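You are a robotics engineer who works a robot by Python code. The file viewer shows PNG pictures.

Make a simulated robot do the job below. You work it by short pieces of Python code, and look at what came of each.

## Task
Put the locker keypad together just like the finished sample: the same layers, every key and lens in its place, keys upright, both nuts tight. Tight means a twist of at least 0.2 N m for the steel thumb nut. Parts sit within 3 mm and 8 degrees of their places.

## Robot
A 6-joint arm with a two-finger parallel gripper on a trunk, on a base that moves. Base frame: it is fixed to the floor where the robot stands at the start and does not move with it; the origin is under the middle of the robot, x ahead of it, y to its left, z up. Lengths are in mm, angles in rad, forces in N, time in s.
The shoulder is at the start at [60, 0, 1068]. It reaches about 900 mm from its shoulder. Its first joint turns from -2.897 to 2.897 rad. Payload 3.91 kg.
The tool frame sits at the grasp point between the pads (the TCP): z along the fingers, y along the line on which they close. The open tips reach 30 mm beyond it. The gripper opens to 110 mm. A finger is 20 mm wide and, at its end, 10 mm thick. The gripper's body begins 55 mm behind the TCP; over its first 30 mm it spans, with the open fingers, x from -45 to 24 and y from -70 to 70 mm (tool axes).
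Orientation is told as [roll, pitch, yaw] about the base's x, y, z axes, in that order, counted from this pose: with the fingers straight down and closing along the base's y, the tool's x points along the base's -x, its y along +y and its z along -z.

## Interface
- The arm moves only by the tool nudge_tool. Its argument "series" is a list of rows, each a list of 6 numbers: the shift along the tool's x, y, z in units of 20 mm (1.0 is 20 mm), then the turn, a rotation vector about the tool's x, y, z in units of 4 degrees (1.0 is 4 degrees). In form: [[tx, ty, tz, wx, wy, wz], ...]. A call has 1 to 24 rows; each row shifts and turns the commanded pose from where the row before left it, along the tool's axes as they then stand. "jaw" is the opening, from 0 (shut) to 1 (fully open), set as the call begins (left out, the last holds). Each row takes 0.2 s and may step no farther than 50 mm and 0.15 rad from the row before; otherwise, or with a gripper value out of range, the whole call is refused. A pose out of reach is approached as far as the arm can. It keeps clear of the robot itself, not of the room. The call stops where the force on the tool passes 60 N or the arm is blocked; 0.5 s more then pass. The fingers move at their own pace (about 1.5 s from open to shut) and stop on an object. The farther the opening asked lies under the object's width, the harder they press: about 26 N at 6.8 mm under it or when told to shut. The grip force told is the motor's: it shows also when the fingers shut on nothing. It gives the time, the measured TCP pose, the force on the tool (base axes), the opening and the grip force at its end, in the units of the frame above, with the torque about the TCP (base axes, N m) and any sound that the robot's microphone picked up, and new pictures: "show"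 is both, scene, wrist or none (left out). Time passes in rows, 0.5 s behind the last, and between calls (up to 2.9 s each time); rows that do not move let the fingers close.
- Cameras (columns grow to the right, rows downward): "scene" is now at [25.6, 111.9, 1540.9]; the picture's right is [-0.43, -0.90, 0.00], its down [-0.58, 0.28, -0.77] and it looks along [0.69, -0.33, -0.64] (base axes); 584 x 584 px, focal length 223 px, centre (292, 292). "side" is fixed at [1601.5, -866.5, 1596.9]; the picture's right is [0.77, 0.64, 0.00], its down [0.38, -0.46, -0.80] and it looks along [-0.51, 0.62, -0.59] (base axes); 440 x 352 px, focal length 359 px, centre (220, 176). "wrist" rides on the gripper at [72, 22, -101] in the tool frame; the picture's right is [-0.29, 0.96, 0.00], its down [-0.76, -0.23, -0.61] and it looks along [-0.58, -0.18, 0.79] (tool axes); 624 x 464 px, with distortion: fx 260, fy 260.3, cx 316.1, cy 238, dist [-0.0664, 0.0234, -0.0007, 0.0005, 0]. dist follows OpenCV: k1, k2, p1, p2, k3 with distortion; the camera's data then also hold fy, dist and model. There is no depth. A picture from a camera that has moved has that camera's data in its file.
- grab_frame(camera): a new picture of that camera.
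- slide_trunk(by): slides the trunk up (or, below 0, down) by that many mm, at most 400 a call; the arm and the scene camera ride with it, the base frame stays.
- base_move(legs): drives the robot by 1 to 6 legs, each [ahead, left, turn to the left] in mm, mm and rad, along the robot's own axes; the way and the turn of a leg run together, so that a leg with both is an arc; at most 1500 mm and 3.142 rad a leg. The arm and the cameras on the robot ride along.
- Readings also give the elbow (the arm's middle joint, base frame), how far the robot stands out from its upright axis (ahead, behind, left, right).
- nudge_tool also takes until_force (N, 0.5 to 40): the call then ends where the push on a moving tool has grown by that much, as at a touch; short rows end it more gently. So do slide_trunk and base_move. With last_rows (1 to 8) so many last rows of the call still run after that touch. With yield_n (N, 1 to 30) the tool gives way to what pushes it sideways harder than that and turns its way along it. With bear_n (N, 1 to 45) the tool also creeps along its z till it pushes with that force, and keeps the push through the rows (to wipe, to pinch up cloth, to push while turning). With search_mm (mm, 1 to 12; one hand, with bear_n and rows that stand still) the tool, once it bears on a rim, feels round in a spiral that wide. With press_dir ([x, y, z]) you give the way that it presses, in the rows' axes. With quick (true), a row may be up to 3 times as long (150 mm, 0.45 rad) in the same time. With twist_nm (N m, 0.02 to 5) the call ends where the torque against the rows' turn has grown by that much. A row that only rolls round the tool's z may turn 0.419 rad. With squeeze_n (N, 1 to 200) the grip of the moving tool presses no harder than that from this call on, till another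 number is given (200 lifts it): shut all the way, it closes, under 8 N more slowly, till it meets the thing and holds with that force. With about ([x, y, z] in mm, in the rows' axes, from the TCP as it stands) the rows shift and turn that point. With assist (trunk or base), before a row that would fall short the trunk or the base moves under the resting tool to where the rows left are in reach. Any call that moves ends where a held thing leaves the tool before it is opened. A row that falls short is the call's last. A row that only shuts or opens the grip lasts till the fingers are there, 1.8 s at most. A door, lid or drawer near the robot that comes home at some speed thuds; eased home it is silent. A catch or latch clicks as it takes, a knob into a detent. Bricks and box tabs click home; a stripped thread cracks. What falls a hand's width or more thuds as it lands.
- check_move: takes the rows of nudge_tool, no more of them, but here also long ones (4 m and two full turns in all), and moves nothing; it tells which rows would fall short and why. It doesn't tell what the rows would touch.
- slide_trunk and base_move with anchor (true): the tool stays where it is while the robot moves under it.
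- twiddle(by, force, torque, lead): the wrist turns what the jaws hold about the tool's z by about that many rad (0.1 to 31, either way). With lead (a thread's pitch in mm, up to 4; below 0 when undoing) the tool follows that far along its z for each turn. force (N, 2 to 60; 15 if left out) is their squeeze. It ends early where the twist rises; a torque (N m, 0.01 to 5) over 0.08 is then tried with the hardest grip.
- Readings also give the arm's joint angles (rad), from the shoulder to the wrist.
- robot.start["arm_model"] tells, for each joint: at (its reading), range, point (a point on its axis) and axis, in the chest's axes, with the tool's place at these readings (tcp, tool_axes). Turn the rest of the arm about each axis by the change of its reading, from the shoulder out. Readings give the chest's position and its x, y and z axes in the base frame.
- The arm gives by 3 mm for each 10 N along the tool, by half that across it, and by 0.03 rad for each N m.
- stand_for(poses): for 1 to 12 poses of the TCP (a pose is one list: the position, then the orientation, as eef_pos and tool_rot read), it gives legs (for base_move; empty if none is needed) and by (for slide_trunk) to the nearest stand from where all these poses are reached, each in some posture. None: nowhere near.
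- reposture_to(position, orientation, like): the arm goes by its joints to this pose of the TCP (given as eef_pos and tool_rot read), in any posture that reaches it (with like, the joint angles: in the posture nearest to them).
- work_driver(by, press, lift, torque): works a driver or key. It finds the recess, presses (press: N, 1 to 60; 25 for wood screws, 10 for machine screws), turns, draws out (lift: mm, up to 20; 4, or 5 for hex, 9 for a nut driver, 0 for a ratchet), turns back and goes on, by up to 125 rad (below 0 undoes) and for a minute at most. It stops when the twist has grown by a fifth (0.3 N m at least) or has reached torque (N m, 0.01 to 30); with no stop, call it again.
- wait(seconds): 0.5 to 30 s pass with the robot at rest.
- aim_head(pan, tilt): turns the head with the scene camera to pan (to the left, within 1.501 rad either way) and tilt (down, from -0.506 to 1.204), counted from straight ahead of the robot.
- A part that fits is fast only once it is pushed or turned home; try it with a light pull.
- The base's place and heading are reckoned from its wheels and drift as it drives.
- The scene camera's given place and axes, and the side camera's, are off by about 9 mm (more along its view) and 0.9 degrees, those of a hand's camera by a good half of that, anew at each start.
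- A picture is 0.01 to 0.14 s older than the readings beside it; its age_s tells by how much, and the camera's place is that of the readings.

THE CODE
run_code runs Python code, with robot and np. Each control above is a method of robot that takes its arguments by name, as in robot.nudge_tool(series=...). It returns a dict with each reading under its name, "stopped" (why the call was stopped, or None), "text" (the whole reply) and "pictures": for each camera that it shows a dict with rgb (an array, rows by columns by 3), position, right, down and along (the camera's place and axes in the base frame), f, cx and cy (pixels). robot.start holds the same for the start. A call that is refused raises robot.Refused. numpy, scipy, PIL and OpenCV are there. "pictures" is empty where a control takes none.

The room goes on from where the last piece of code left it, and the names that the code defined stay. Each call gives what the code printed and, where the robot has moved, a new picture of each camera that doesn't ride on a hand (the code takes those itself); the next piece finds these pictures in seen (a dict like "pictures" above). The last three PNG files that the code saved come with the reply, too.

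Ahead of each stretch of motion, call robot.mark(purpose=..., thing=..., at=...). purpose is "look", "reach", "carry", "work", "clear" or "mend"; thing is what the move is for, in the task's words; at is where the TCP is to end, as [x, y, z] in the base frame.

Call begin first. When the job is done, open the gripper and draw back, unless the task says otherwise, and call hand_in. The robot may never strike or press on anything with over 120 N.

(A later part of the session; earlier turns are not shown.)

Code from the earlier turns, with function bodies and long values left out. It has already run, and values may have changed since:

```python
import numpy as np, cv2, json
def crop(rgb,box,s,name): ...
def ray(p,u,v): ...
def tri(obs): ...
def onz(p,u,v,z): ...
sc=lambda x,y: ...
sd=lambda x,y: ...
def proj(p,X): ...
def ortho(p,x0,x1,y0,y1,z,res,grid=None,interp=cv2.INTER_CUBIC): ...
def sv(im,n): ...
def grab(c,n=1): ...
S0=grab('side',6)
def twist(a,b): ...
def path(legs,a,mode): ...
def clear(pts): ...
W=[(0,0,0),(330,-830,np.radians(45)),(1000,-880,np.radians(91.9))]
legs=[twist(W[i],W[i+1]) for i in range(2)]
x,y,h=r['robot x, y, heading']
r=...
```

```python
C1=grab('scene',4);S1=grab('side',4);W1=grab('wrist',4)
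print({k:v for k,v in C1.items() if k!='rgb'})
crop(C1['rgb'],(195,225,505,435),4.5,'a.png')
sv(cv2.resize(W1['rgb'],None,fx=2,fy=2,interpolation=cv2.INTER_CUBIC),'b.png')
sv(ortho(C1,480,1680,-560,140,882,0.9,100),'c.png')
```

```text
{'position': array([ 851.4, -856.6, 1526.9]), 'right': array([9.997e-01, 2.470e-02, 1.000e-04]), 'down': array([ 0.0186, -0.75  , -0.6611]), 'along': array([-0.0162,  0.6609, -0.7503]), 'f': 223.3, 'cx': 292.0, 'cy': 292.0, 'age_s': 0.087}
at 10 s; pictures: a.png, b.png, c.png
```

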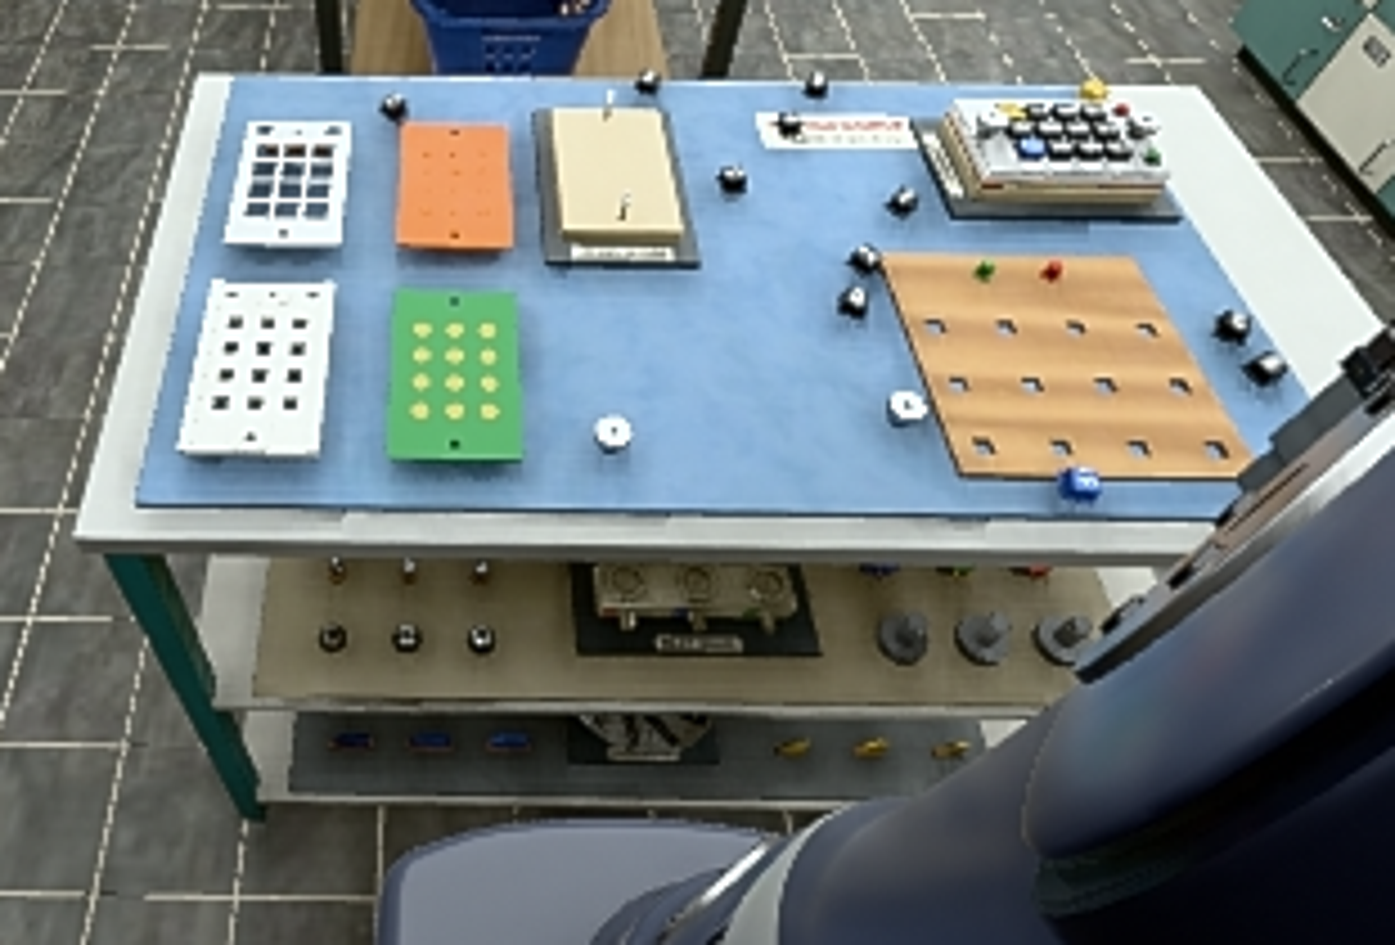

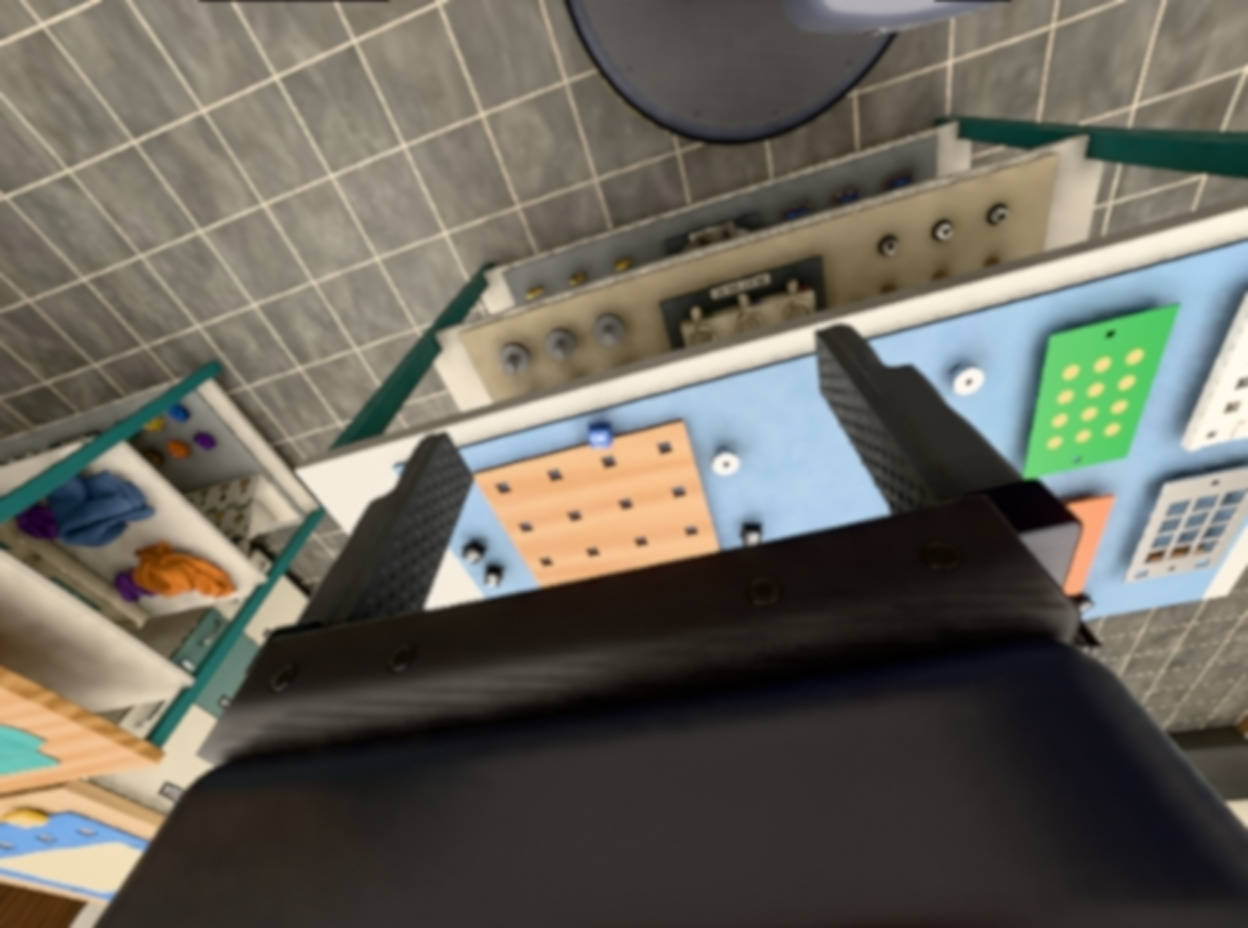

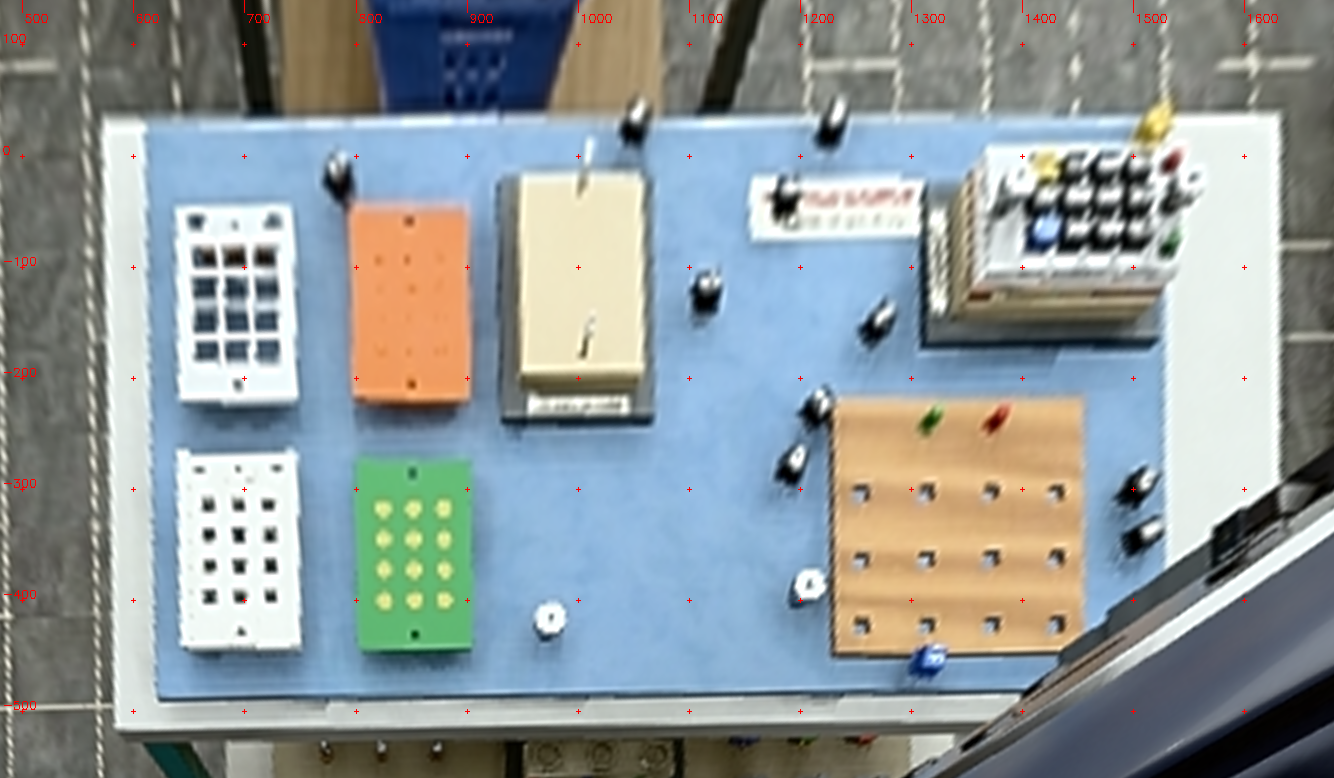

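```python
sc=lambda x,y:(C1,195+(x+.5)/4.5-.5,225+(y+.5)/4.5-.5)
wr=lambda x,y:(W1,(x+.5)/2-.5,(y+.5)/2-.5)
np.set_printoptions(precision=1,suppress=True)
print('legL',onz(*sc(262,821),0),onz(*wr(936,122),0),'legR',onz(*wr(492,266),0))
for k,a,b in [('greenFL',(386,458),(1180,303)),('greenFR',(522,460),(1049,334)),('greenBR',(517,291),(1024,479)),('nut1',(613,430),(968,381)),('nut2',(906,405),(726,464)),('woodFL',(959,472),(683,421)),('matBL',(232,76),(1203,597)),('shelfLow',(268,799),(948,124)),('shelfMid',(218,707),(1088,136)),('hole',(983,445),(665,448))]:
    print(k,*tri([sc(*a),wr(*b)]))
for z in (850,860,870):
    print(z,onz(*sc(76,534),z),onz(*sc(700,545),z),onz(*wr(298,468),z),onz(*wr(1246,205),z),onz(*wr(700,352),z))
for z in (100,150,200,250):
    print(z,onz(*sc(600,803),z),onz(*wr(720,199),z))
for z in (450,500,550,600):
    print(z,onz(*sc(600,707),z),onz(*wr(720,245),z))
```

```text
legL [ 596.7 -478.5    0. ] [ 616.5 -494.     0. ] legR [1647.8 -467.5   -0. ]
greenFL [ 801.2 -441.9  866.5] [5.9, 5.9]
greenFR [ 905.8 -439.1  862.7] [6.2, 6.2]
greenBR [ 905.1 -272.1  871.5] [6.6, 6.6]
nut1 [ 977.3 -412.3  867.6] [5.7, 5.7]
nut2 [1216.  -377.3  863.7] [3.8, 3.8]
woodFL [1248.9 -429.4  846.9] [4.5, 4.5]
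matBL [600.1  50.1 854.9] [9.9, 9.9]
shelfLow [ 615.6 -480.7   61.6] [14.3, 14.3]
shelfMid [ 611.7 -489.1  449.2] [7.9, 7.9]
hole [1274.1 -404.8  849.9] [3.8, 3.8]
850 [ 572.  -496.6  850. ] [1036.5 -494.2  850. ] [1669.5 -493.1  850. ] [ 768.3 -513.7  850. ] [1217.6 -505.2  850. ]
860 [ 576.2 -501.9  860. ] [1033.8 -499.5  860. ] [1659.6 -498.   860. ] [ 778.4 -518.1  860. ] [1217.8 -509.8  860. ]
870 [ 580.3 -507.3  870. ] [1031.1 -504.9  870. ] [1649.7 -502.9  870. ] [ 788.5 -522.6  870. ] [1217.9 -514.5  870. ]
100 [1055.  -470.6  100. ] [1098.7 -483.1  100. ]
150 [1047.9 -484.2  150. ] [1104.  -492.8  150. ]
200 [1040.7 -497.7  200. ] [1109.2 -502.4  200. ]
250 [1033.6 -511.2  250. ] [1114.4 -512.   250. ]
450 [1012.7 -471.3  450. ] [1146.9 -486.1  450. ]
500 [1005.2 -489.1  500. ] [1151.4 -499.5  500. ]
550 [ 997.7 -507.   550. ] [1156.  -512.9  550. ]
600 [ 990.3 -524.9  600. ] [1160.5 -526.4  600. ]
at 10 s; pictures: none, as the robot has not moved
```

```python
from scipy.optimize import least_squares
from scipy.ndimage import map_coordinates, gaussian_filter
crop(W1['rgb'],(230,0,560,150),4.2,'a.png')
g=W1['rgb'].astype(float).mean(2)
pts=[]
for ang in np.radians(np.arange(-5,150,5)):
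    c=np.array([372,-20.]);d=np.array([-np.cos(ang),np.sin(ang)])
    rs=np.arange(70,110,.25);P=c+rs[:,None]*d
    if P[:,1].min()<1: continue
    v=map_coordinates(g,[P[:,1],P[:,0]],order=3);dv=np.gradient(v)
    i0=np.argmin(v);i=i0+np.argmax(dv[i0:i0+16]);pts.append(P[i])
pts=np.array(pts)
def res(q):
    X=np.array([onz(W1,u,v,q[2]) for u,v in pts]);return np.hypot(X[:,0]-q[0],X[:,1]-q[1])-296
s=least_squares(res,[1004,-880,200],loss='soft_l1',f_scale=2);print(s.x,s.fun)
for h in (100,150,200,250):
    s=least_squares(lambda q:res([q[0],q[1],h]),[1004,-880],loss='soft_l1',f_scale=2);print(h,s.x,np.std(s.fun))
```

```text
[1002.1 -875.3  207.9] [-0.2  0.5  0.6  0.1  0.  -0.4 -0.  -1.2 -0.7 -0.5  0.2  0.8  0.4 -0.
  0.1  0.8  0.2 -0.3  0.1 -0.5 -0.7  0.3  0.7 -0.5  0.1 -0.2]
100 [ 990.6 -859.2] 6.1343966413301985
150 [ 996.2 -866.5] 3.2351648303283698
200 [1001.4 -874. ] 0.657149438523219
250 [1006.  -881.9] 2.2448147304992654
at 10 s; pictures: a.png
```

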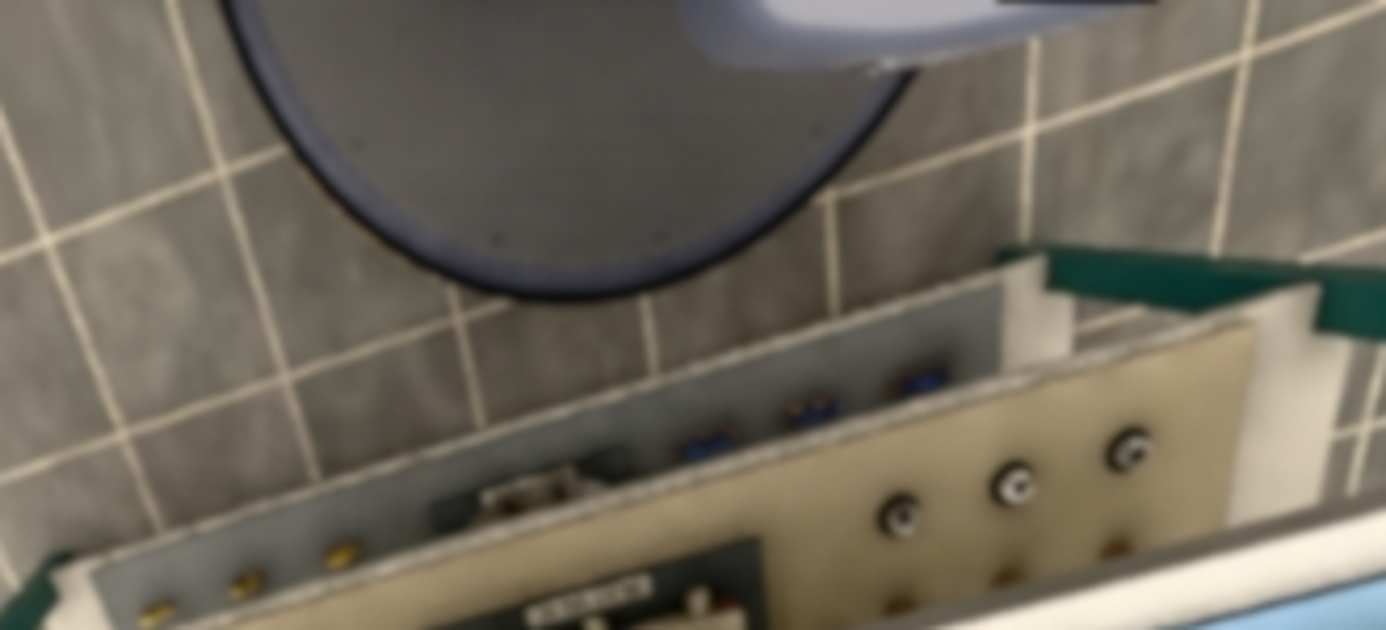

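```python
from scipy.spatial.transform import Rotation as Rot, Slerp
np.set_printoptions(precision=2,suppress=True,linewidth=160)
R0=np.diag([-1.,1,-1])
def rpy2R(rpy): return Rot.from_euler('xyz',rpy).as_matrix()@R0
def R2rpy(R): return Rot.from_matrix(R@R0).as_euler('xyz')
def Rdown(yaw,tilt=0.,side=0.):
    # tilt>0: finger tips lean ahead (along the yaw direction)
    return Rot.from_euler('z',yaw).as_matrix()@Rot.from_euler('y',-tilt).as_matrix()@Rot.from_euler('x',side).as_matrix()@R0
ST={}
def upd(r):
    ST['r']=r;ST['p']=np.array(r['eef_pos'],float);ST['R']=rpy2R(r['tool_rot']);return r
def show(r):
    print('t',r['time'],'p',r['eef_pos'],'rot',r['tool_rot'],'F',r['wrist_force'],'T',r['ft_torque'],'gap',r['finger_gap'],'gf',r['finger_force'],'q',r['joint angles'],'chest',r['chest position'],'stop',r['stopped'])
    std=('time','eef_pos','tool_rot','wrist_force','ft_torque','finger_gap','finger_force','joint angles','elbow','trunk travel','robot x','stands out','chest','head pan')
    for l in r['text'].split('\n'):
        if not l.startswith(std): print('   >>',l)
def poses2rows(p,R,poses):
    rows=[]
    for q,S in poses:
        rows.append(list(map(float,R.T@(q-p)/20))+list(map(float,Rot.from_matrix(R.T@S).as_rotvec()/np.radians(4))));p,R=q,S
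    return rows
def plan(p,R,wps,step=40.,rstep=0.13,blend=30.,nmin=2,ease=True):
    # dense path through the way points (corners rounded), sampled with a soft start and end
    P=[np.array(p,float)]+[np.array(w[0],float) for w in wps];Rs=[R]+[w[1] for w in wps]
    dp=[];dr=[]
    for i in range(len(wps)):
        sl=Slerp([0,1],Rot.from_matrix([Rs[i],Rs[i+1]]))
        for t in np.linspace(0,1,60,endpoint=False): dp.append(P[i]+(P[i+1]-P[i])*t);dr.append(sl(t).as_quat())
    dp.append(P[-1]);dr.append(Rot.from_matrix(Rs[-1]).as_quat());dp=np.array(dp)
    for i in range(1,len(wps)):
        l0=np.linalg.norm(P[i]-P[i-1]);l1=np.linalg.norm(P[i+1]-P[i])
        if min(l0,l1)<1 or blend<=0: continue
        a=int(60*min(.45,blend/l0));b=int(60*min(.45,blend/l1))
        if a<1 or b<1: continue
        A=dp[60*i-a].copy();B=dp[60*i+b].copy()
        for k in range(-a,b+1):
            t=.5+.5*(k/a if k<0 else k/b);dp[60*i+k]=(1-t)**2*A+2*t*(1-t)*P[i]+t*t*B
    RR=Rot.from_quat(dr)
    ds=np.maximum(np.linalg.norm(np.diff(dp,axis=0),axis=1)/step,(RR[:-1].inv()*RR[1:]).magnitude()/rstep)+1e-9
    s=np.r_[0,np.cumsum(ds)];L=s[-1]
    n=max(nmin,int(np.ceil(L+(1.2 if ease else 0))))
    w=np.ones(n)
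    if ease and n>=3: w[0]=.55;w[-1]=.35
    elif ease and n==2: w[-1]=.6
    while L/w.sum()>1.0001: n+=1;w=np.r_[w[:1],1,w[1:]]
    ss=np.cumsum(w)/w.sum()*L;ss[-1]=L;sl=Slerp(s,RR)
    return [(np.array([np.interp(x,s,dp[:,k]) for k in range(3)]),sl(min(x,L)).as_matrix()) for x in ss]
def start_pose():
    if ST.get('cmd') is not None: return ST['cmd']
    return ST['p'],ST['R']
def chk(wps,**kw):
    p,R=start_pose();rows=poses2rows(p,R,plan(p,R,wps,**kw))
    if len(rows)>24: rows=poses2rows(p,R,[(np.array(w[0],float),w[1]) for w in wps])
    print(len(rows),robot.check_move(series=rows)['text'])
def go(wps,jaw=None,step=40.,rstep=0.13,blend=30.,nmin=2,ease=True,quiet=False,**kw):
    p,R=start_pose();ps=plan(p,R,wps,step,rstep,blend,nmin,ease);rows=poses2rows(p,R,ps)
    for i in range(0,len(rows),24):
        a=dict(kw)
        if jaw is not None and i==0: a['jaw']=float(jaw)
        r=upd(robot.nudge_tool(series=rows[i:i+24],**a))
        if r['stopped']: break
    ST['cmd']=None
    if not quiet: show(r);print('   err',ST['p']-ps[-1][0],np.degrees(Rot.from_matrix(ST['R']@ps[-1][1].T).as_rotvec()))
    return r
robot.mark(purpose='reach',thing='locker keypad parts (stand close to the table)',at=[1241,-563,1198])
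r=upd(robot.base_move(legs=[[80,0,0]]));show(r);print(r['robot x, y, heading'])
W2=grab('wrist',4);C2=grab('scene',3)
sv(cv2.resize(W2['rgb'],None,fx=2,fy=2,interpolation=cv2.INTER_CUBIC),'b.png')
```

```text
t 11.2 p [1242.4, -561.4, 1197.3] rot [-0.001, 0.0, 1.595] F [0.1, 1.3, 0.3] T [0.0, -0.01, -0.01] gap 109.8 gf 0.0 q [0.96, -0.023, 0.0, 1.588, 0.0, 1.574, -0.96] chest [1002.9, -798.1, 1067.4] stop None
[1003.5, -798.6, 1.592]
at 11 s; pictures: scene, side, b.png
```

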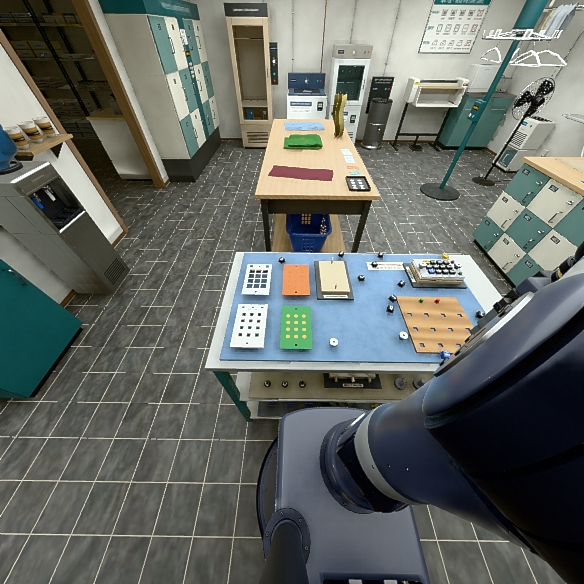

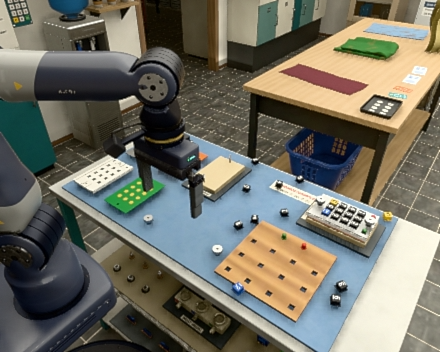

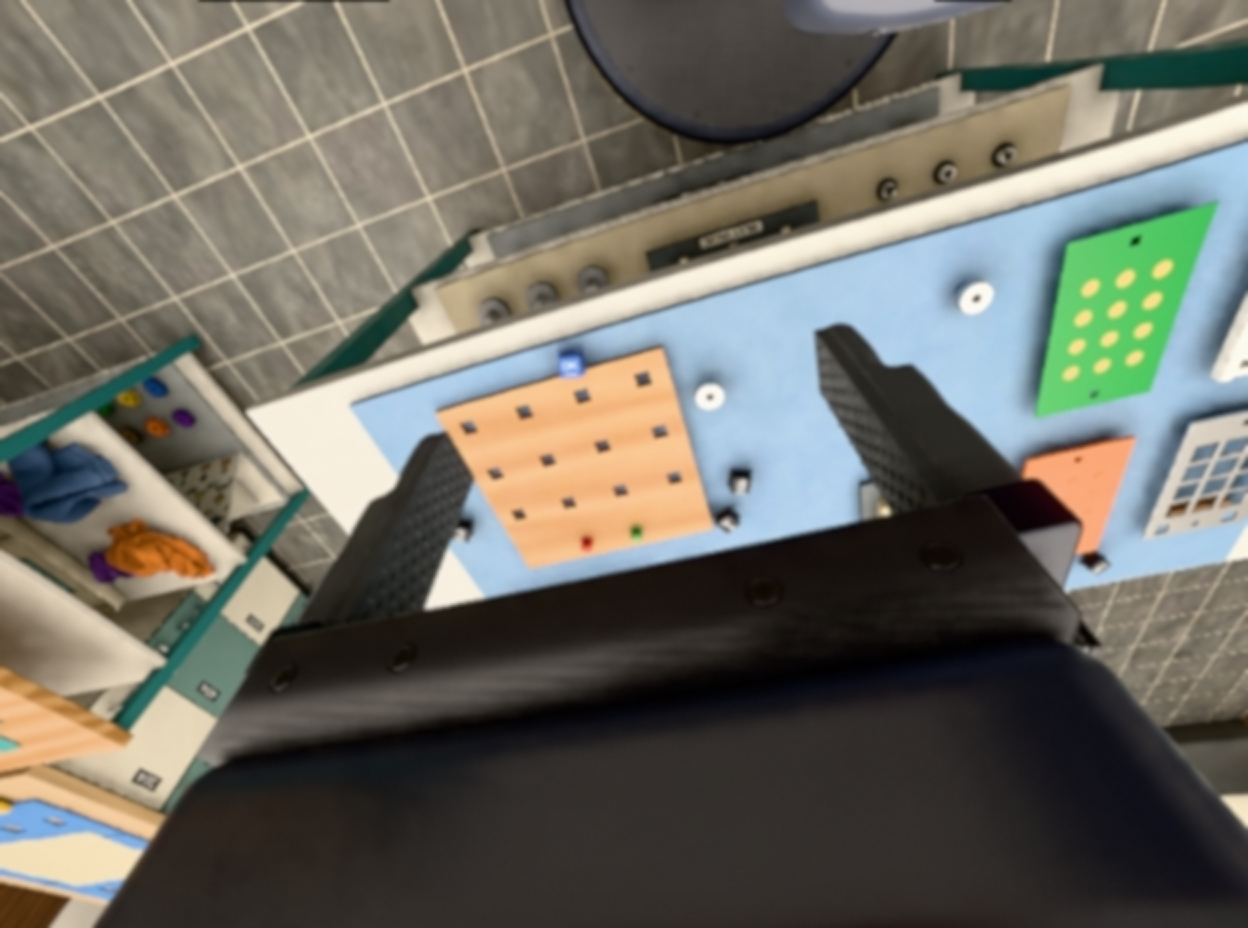

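```python
VIEWS={}
def wv(name,n=4):
    ps=[robot.grab_frame(camera='wrist') for _ in range(n)]
    p=dict(ps[-1]['pictures']['wrist']);p['rgb']=np.clip(np.mean([q['pictures']['wrist']['rgb'].astype(float) for q in ps],0)+.5,0,255).astype(np.uint8)
    if 'eef_pos' in ps[-1]: upd(ps[-1])
    p['p']=ST['p'].copy();p['R']=ST['R'].copy();p['gap']=ST['r']['finger_gap'];VIEWS[name]=p;return p
def big(p,name='a.png',s=2.2,box=(0,0,624,340)):
    im=p['rgb'][box[1]:box[3],box[0]:box[2]]
    sv(cv2.resize(im,None,fx=s,fy=s,interpolation=cv2.INTER_CUBIC),name)
print(robot.grab_frame(camera='wrist')['text'])
wv('W2')
A=([1385,-205,965],Rdown(1.35,np.radians(20)))
chk([A])
robot.mark(purpose='look',thing='finished sample (layers and keys)',at=A[0])
go([A]);big(wv('A'))
```

```text
taken
13 every row is in reach
t 14.3 p [1383.5, -203.2, 962.9] rot [0.005, -0.346, 1.341] F [0.5, 0.3, 0.1] T [0.0, -0.03, -0.01] gap 109.8 gf 0.1 q [0.693, 0.979, 0.0, 0.93, 0.19, 0.925, -0.534] chest [1003.0, -797.5, 1068.4] stop None
   >> joints allow a turn about the tool's z of: [3.491, -2.443]
   err [-1.5  1.8 -2.1] [-0.11  0.3  -0.42]
at 14 s; pictures: scene, side, a.png
```

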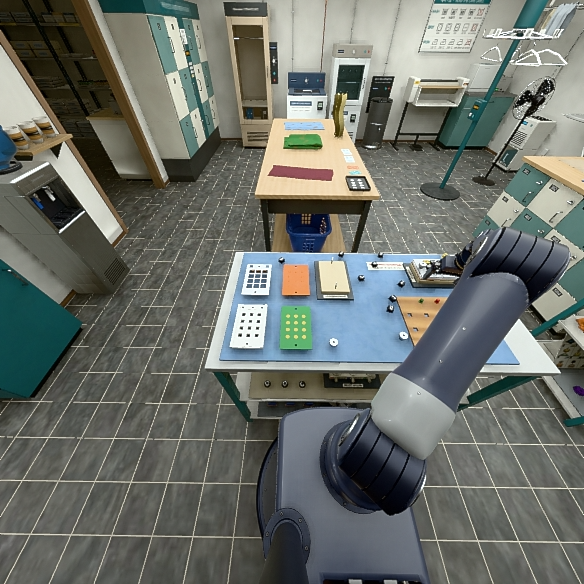

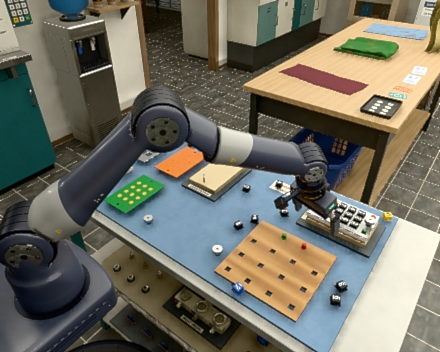

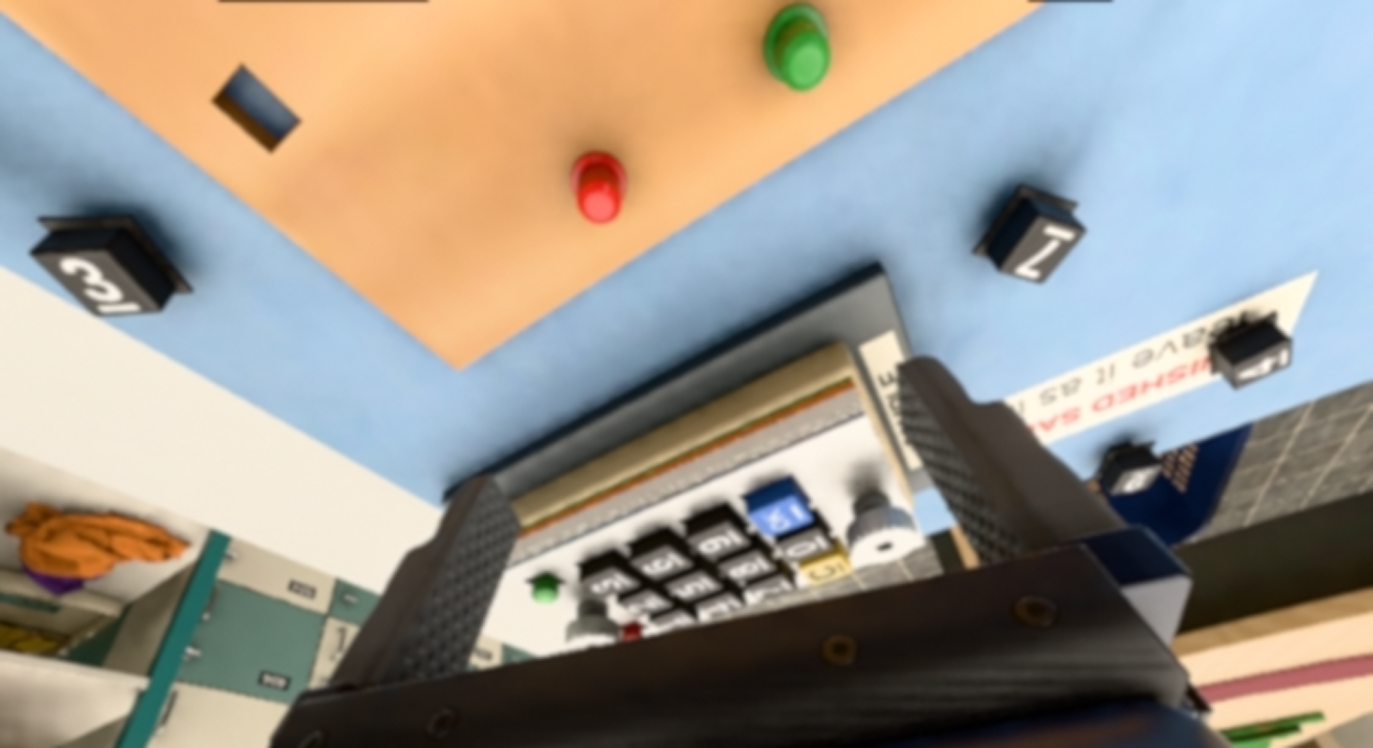

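```python
p=VIEWS['A']
sv(cv2.resize(p['rgb'][110:300,195:440][::-1,::-1],None,fx=5.5,fy=5.5,interpolation=cv2.INTER_CUBIC),'b.png')
B=([1385,-75,990],Rdown(1.35,np.radians(22)))
chk([B])
robot.mark(purpose='look',thing='finished sample (key layout)',at=B[0])
go([([1385,-170,985],Rdown(1.35,np.radians(21))),B]);big(wv('B'))
sv(ortho(VIEWS['B'],1300,1560,-170,70,900,0.25,50),'c.png')
```

```text
5 every row is in reach
t 16.4 p [1385.6, -76.7, 992.9] rot [-0.007, -0.391, 1.359] F [0.0, -0.3, -0.9] T [0.0, 0.02, -0.03] gap 109.8 gf 0.1 q [0.583, 1.381, 0.0, 0.052, 0.127, 1.339, -0.351] chest [1003.1, -797.1, 1068.4] stop None
   >> joints allow a turn about the tool's z of: [3.316, -2.618]
   err [ 0.6 -1.7  2.9] [ 0.31 -0.45  0.36]
at 16 s; pictures: scene, side, b.png, a.png, c.png
```

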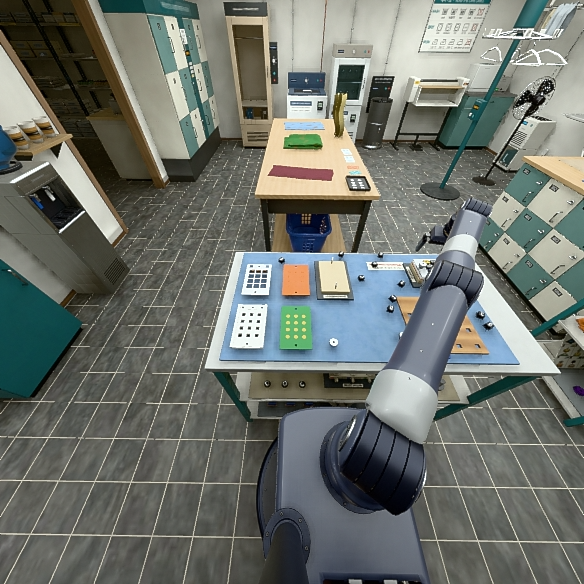

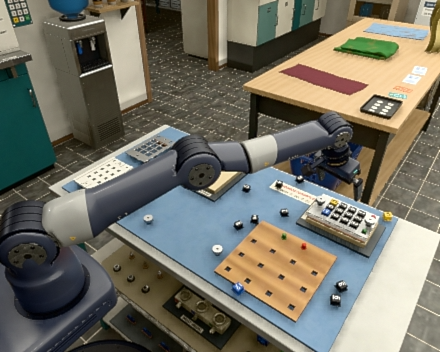

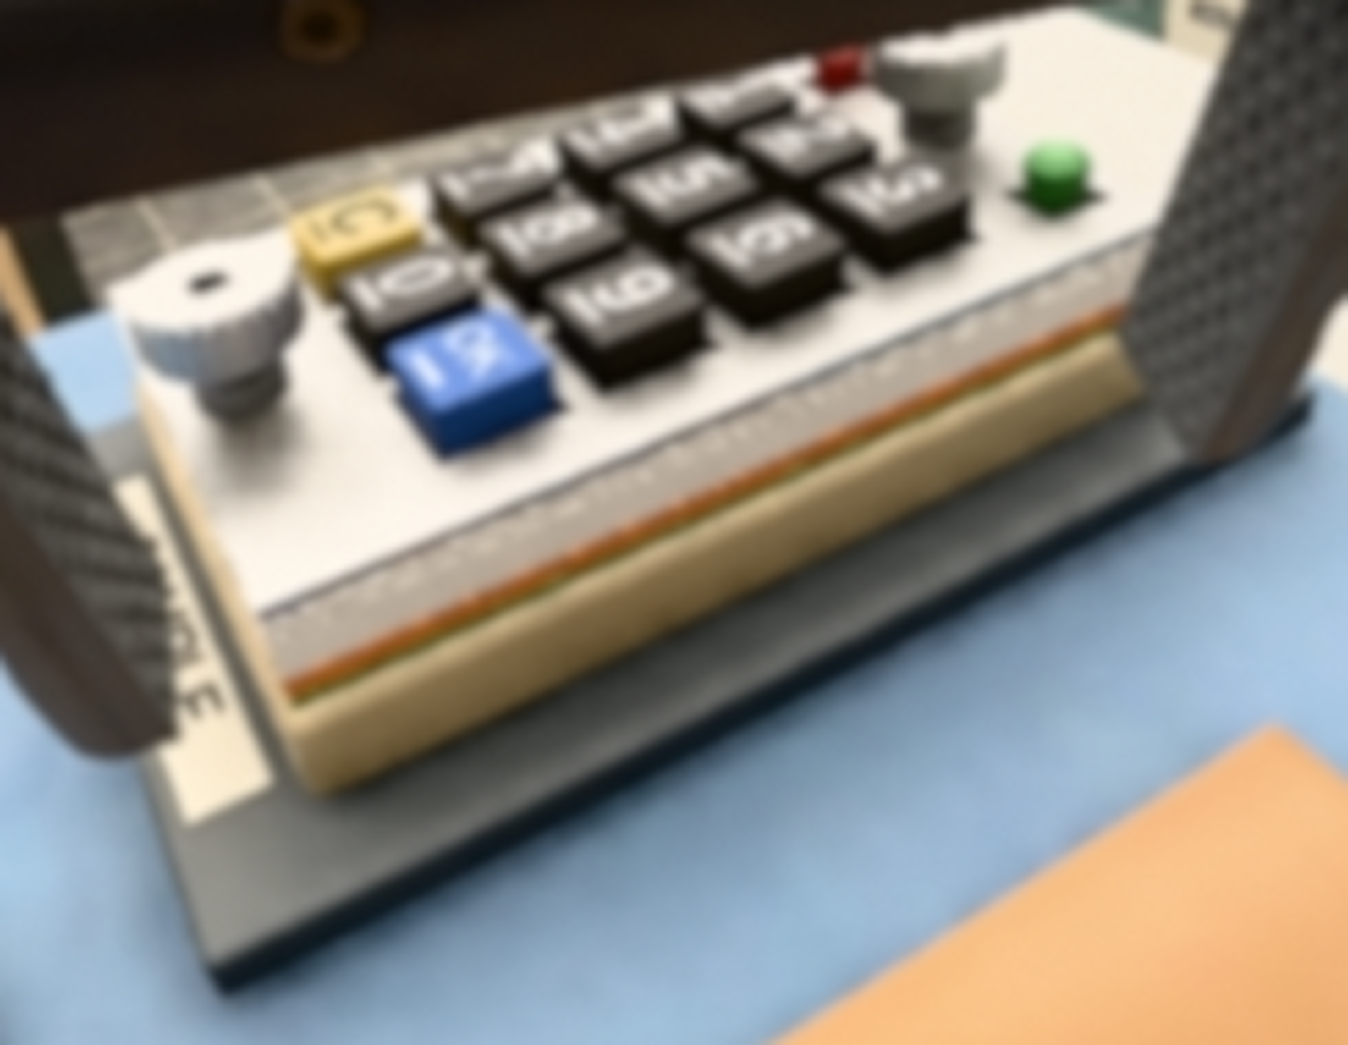

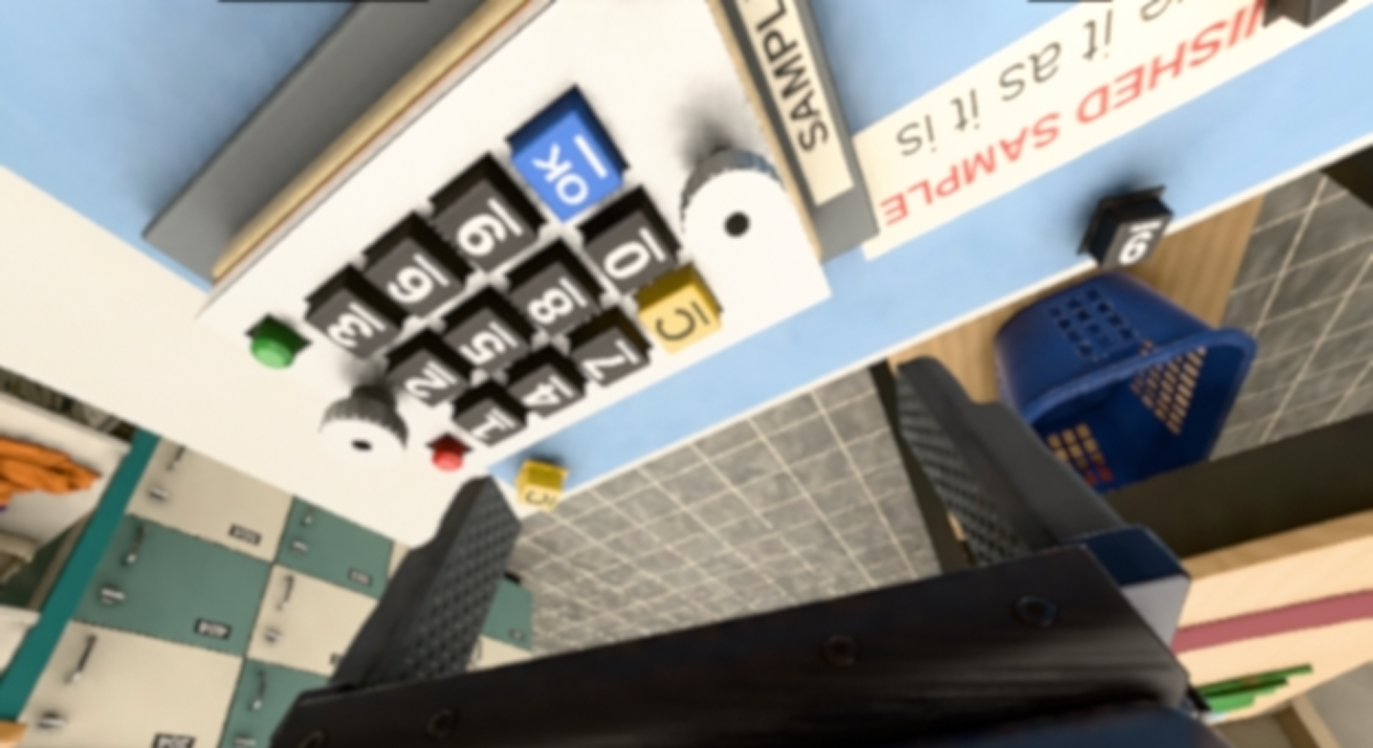

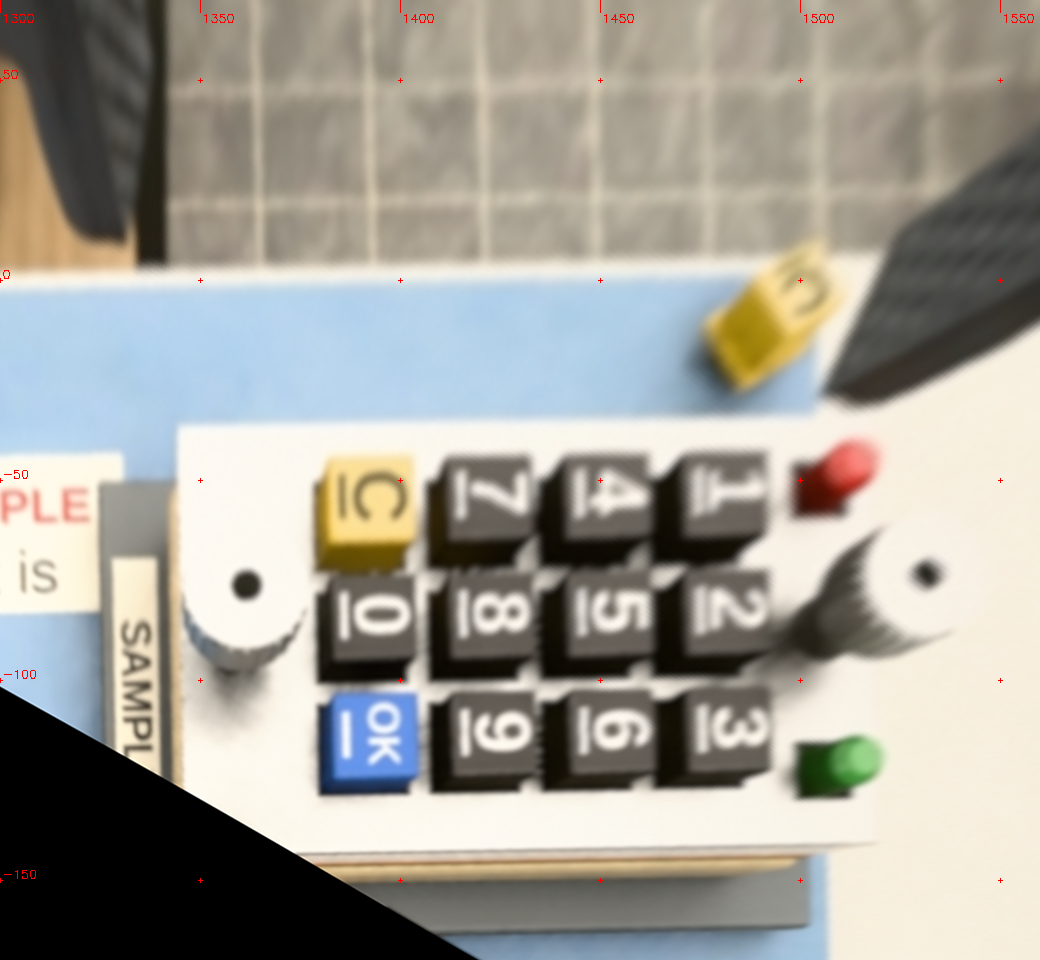

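```python
def camR(p): return np.array([p['right'],p['down'],p['along']]).T
w=VIEWS['W2'];RN=w['R'].T@camR(w);TN=w['R'].T@(w['position']-w['p']);print(RN.round(4).tolist(),TN)
for k in 'AB':
    w=VIEWS[k];print(k,(w['R'].T@camR(w)).round(4).tolist(),w['R'].T@(w['position']-w['p']))
# commanded pose, as the rows have left it
pa,Ra=VIEWS['A']['p'],VIEWS['A']['R']
Rc=A[1]@(Ra.T@B[1]);pc=np.array(A[0])+A[1]@(Ra.T@(np.array(B[0])-pa));print(pc,R2rpy(Rc),ST['p'],R2rpy(ST['R']))
ST['cmd']=(pc,Rc)
def go(wps,jaw=None,step=40.,rstep=0.13,blend=30.,nmin=2,ease=True,quiet=False,**kw):
    p,R=start_pose();ps=plan(p,R,wps,step,rstep,blend,nmin,ease);rows=poses2rows(p,R,ps)
    for i in range(0,len(rows),24):
        a=dict(kw)
        if jaw is not None and i==0: a['jaw']=float(jaw)
        r=upd(robot.nudge_tool(series=rows[i:i+24],**a))
        if r['stopped']: break
    ST['cmd']=None if r['stopped'] else ps[-1]
    if not quiet: show(r);print('   err',ST['p']-ps[-1][0],np.degrees(Rot.from_matrix(ST['R']@ps[-1][1].T).as_rotvec()))
    return r
Cp=([1003,-105,975],Rdown(1.595))
robot.mark(purpose='look',thing='studs of the keypad base, on the way to the green board',at=Cp[0])
go([([1280,-110,995],Rdown(1.42,np.radians(14))),Cp],blend=80);big(wv('C'))
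w=VIEWS['C'];print((w['R'].T@camR(w)).round(4).tolist(),w['R'].T@(w['position']-w['p']))
```

```text
[[-0.2892, -0.7596, -0.5825], [0.9573, -0.2314, -0.1735], [-0.0031, -0.6078, 0.7942]] [  72.29   21.85 -101.52]
A [[-0.2884, -0.7587, -0.5841], [0.9575, -0.2297, -0.1742], [-0.002, -0.6095, 0.7927]] [  73.77   19.83 -103.24]
B [[-0.2913, -0.7599, -0.5811], [0.9566, -0.2318, -0.1765], [-0.0005, -0.6072, 0.7945]] [  72.28   21.59 -100.69]
[1385.42  -76.85  992.35] [-0.01 -0.39  1.36] [1385.6  -76.7  992.9] [-0.01 -0.39  1.36]
t 19.2 p [1001.1, -104.7, 977.0] rot [0.005, 0.0, 1.596] F [0.5, 0.2, -0.3] T [-0.01, 0.0, -0.06] gap 109.8 gf 0.0 q [0.024, 1.073, 0.0, 0.661, 0.003, 1.403, -0.026] chest [1001.9, -797.1, 1067.8] stop None
   >> joints allow a turn about the tool's z of: [2.967, -2.967]
   err [-1.9  0.3  2. ] [-0.01  0.29  0.06]
[[-0.2906, -0.76, -0.5814], [0.9568, -0.2301, -0.1777], [0.0013, -0.608, 0.794]] [  72.1    21.33 -100.99]
at 19 s; pictures: scene, side, a.png
```

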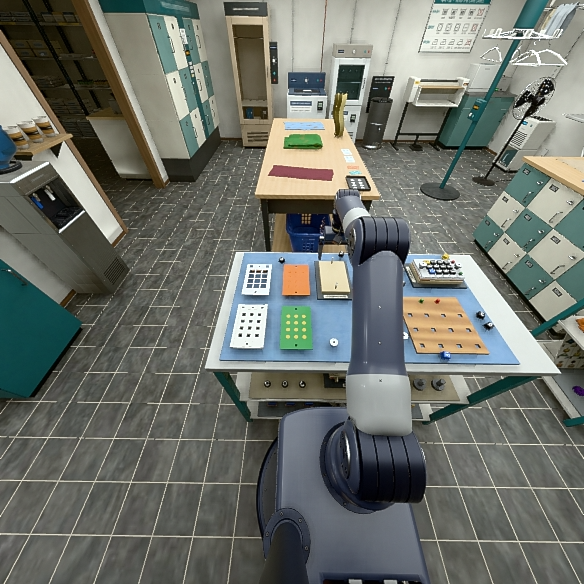

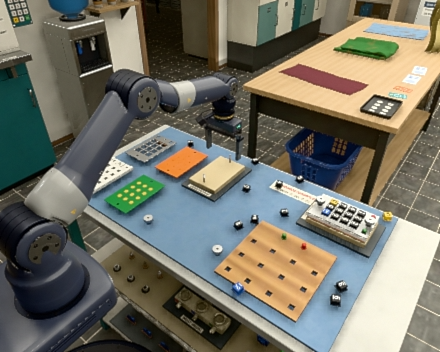

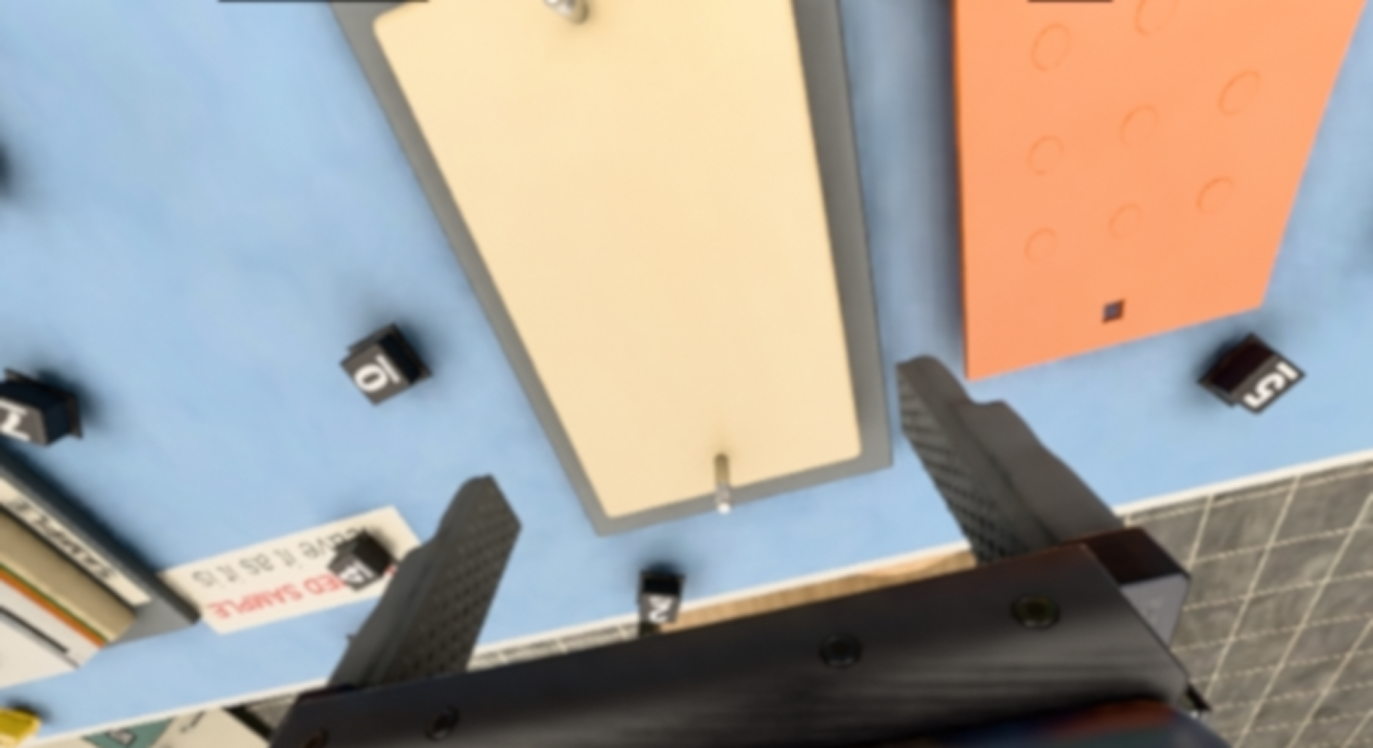

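```python
for i in range(3):
    r=upd(robot.wait(seconds=0.5));w=robot.grab_frame(camera='wrist')['pictures']['wrist']
    print(r['eef_pos'],r['tool_rot'],r['joint angles'],r['chest position'],w['position'],w['right'].round(4).tolist(),w['along'].round(4).tolist())
    print('   ',(ST['R'].T@camR(w)).round(4).tolist(),ST['R'].T@(w['position']-ST['p']))
print(VIEWS['C']['position'])
w=VIEWS['C']
def zoom(p,box,s,name,gam=1.0,grid=10):
    im=p['rgb'][box[1]:box[3],box[0]:box[2]].astype(float)/255
    im=(np.clip(cv2.resize(im,None,fx=s,fy=s,interpolation=cv2.INTER_CUBIC),0,1)**gam*255).astype(np.uint8)
    if grid:
        for u in range(-(-box[0]//grid)*grid,box[2],grid):
            c=int((u-box[0]+.5)*s);cv2.line(im,(c,0),(c,6),(255,0,0),1);cv2.putText(im,str(u),(c-12,18),0,.38,(255,0,0),1)
        for v in range(-(-box[1]//grid)*grid,box[3],grid):
            c=int((v-box[1]+.5)*s);cv2.line(im,(0,c),(6,c),(255,0,0),1);cv2.putText(im,str(v),(8,c+4),0,.38,(255,0,0),1)
    if name: sv(im,name)
    return im
zoom(w,(135,200,265,325),8,'a.png',.6);zoom(w,(390,150,530,270),8,'b.png',.6)
```

```text
[1000.3, -105.4, 976.6] [0.005, 0.0, 1.596] [0.024, 1.073, 0.0, 0.661, 0.003, 1.405, -0.026] [1001.9, -797.1, 1067.8] [ 981.6 -177.2 1078.3] [-0.9638, 0.2664, 0.004] [0.1587, 0.5857, -0.7949]
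    [[-0.2906, -0.7599, -0.5815], [0.9568, -0.2303, -0.1774], [0.0008, -0.608, 0.794]] [  71.31   21.01 -101.6 ]
[1000.4, -105.4, 976.6] [0.005, 0.0, 1.596] [0.024, 1.073, 0.0, 0.661, 0.003, 1.405, -0.026] [1001.9, -797.1, 1067.8] [ 981.7 -177.2 1078.3] [-0.9638, 0.2664, 0.0039] [0.1587, 0.5857, -0.7948]
    [[-0.2906, -0.7599, -0.5815], [0.9568, -0.2303, -0.1774], [0.0009, -0.6081, 0.7939]] [  71.31   21.01 -101.6 ]
[1000.4, -105.4, 976.6] [0.005, 0.0, 1.596] [0.024, 1.073, 0.0, 0.661, 0.003, 1.405, -0.026] [1001.9, -797.1, 1067.8] [ 981.7 -177.2 1078.3] [-0.9638, 0.2664, 0.0039] [0.1587, 0.5857, -0.7948]
    [[-0.2906, -0.7599, -0.5815], [0.9568, -0.2303, -0.1774], [0.0009, -0.6081, 0.7939]] [  71.31   21.01 -101.6 ]
[ 982.1 -177.3 1078.1]
at 21 s; pictures: scene, side, a.png, b.png
```

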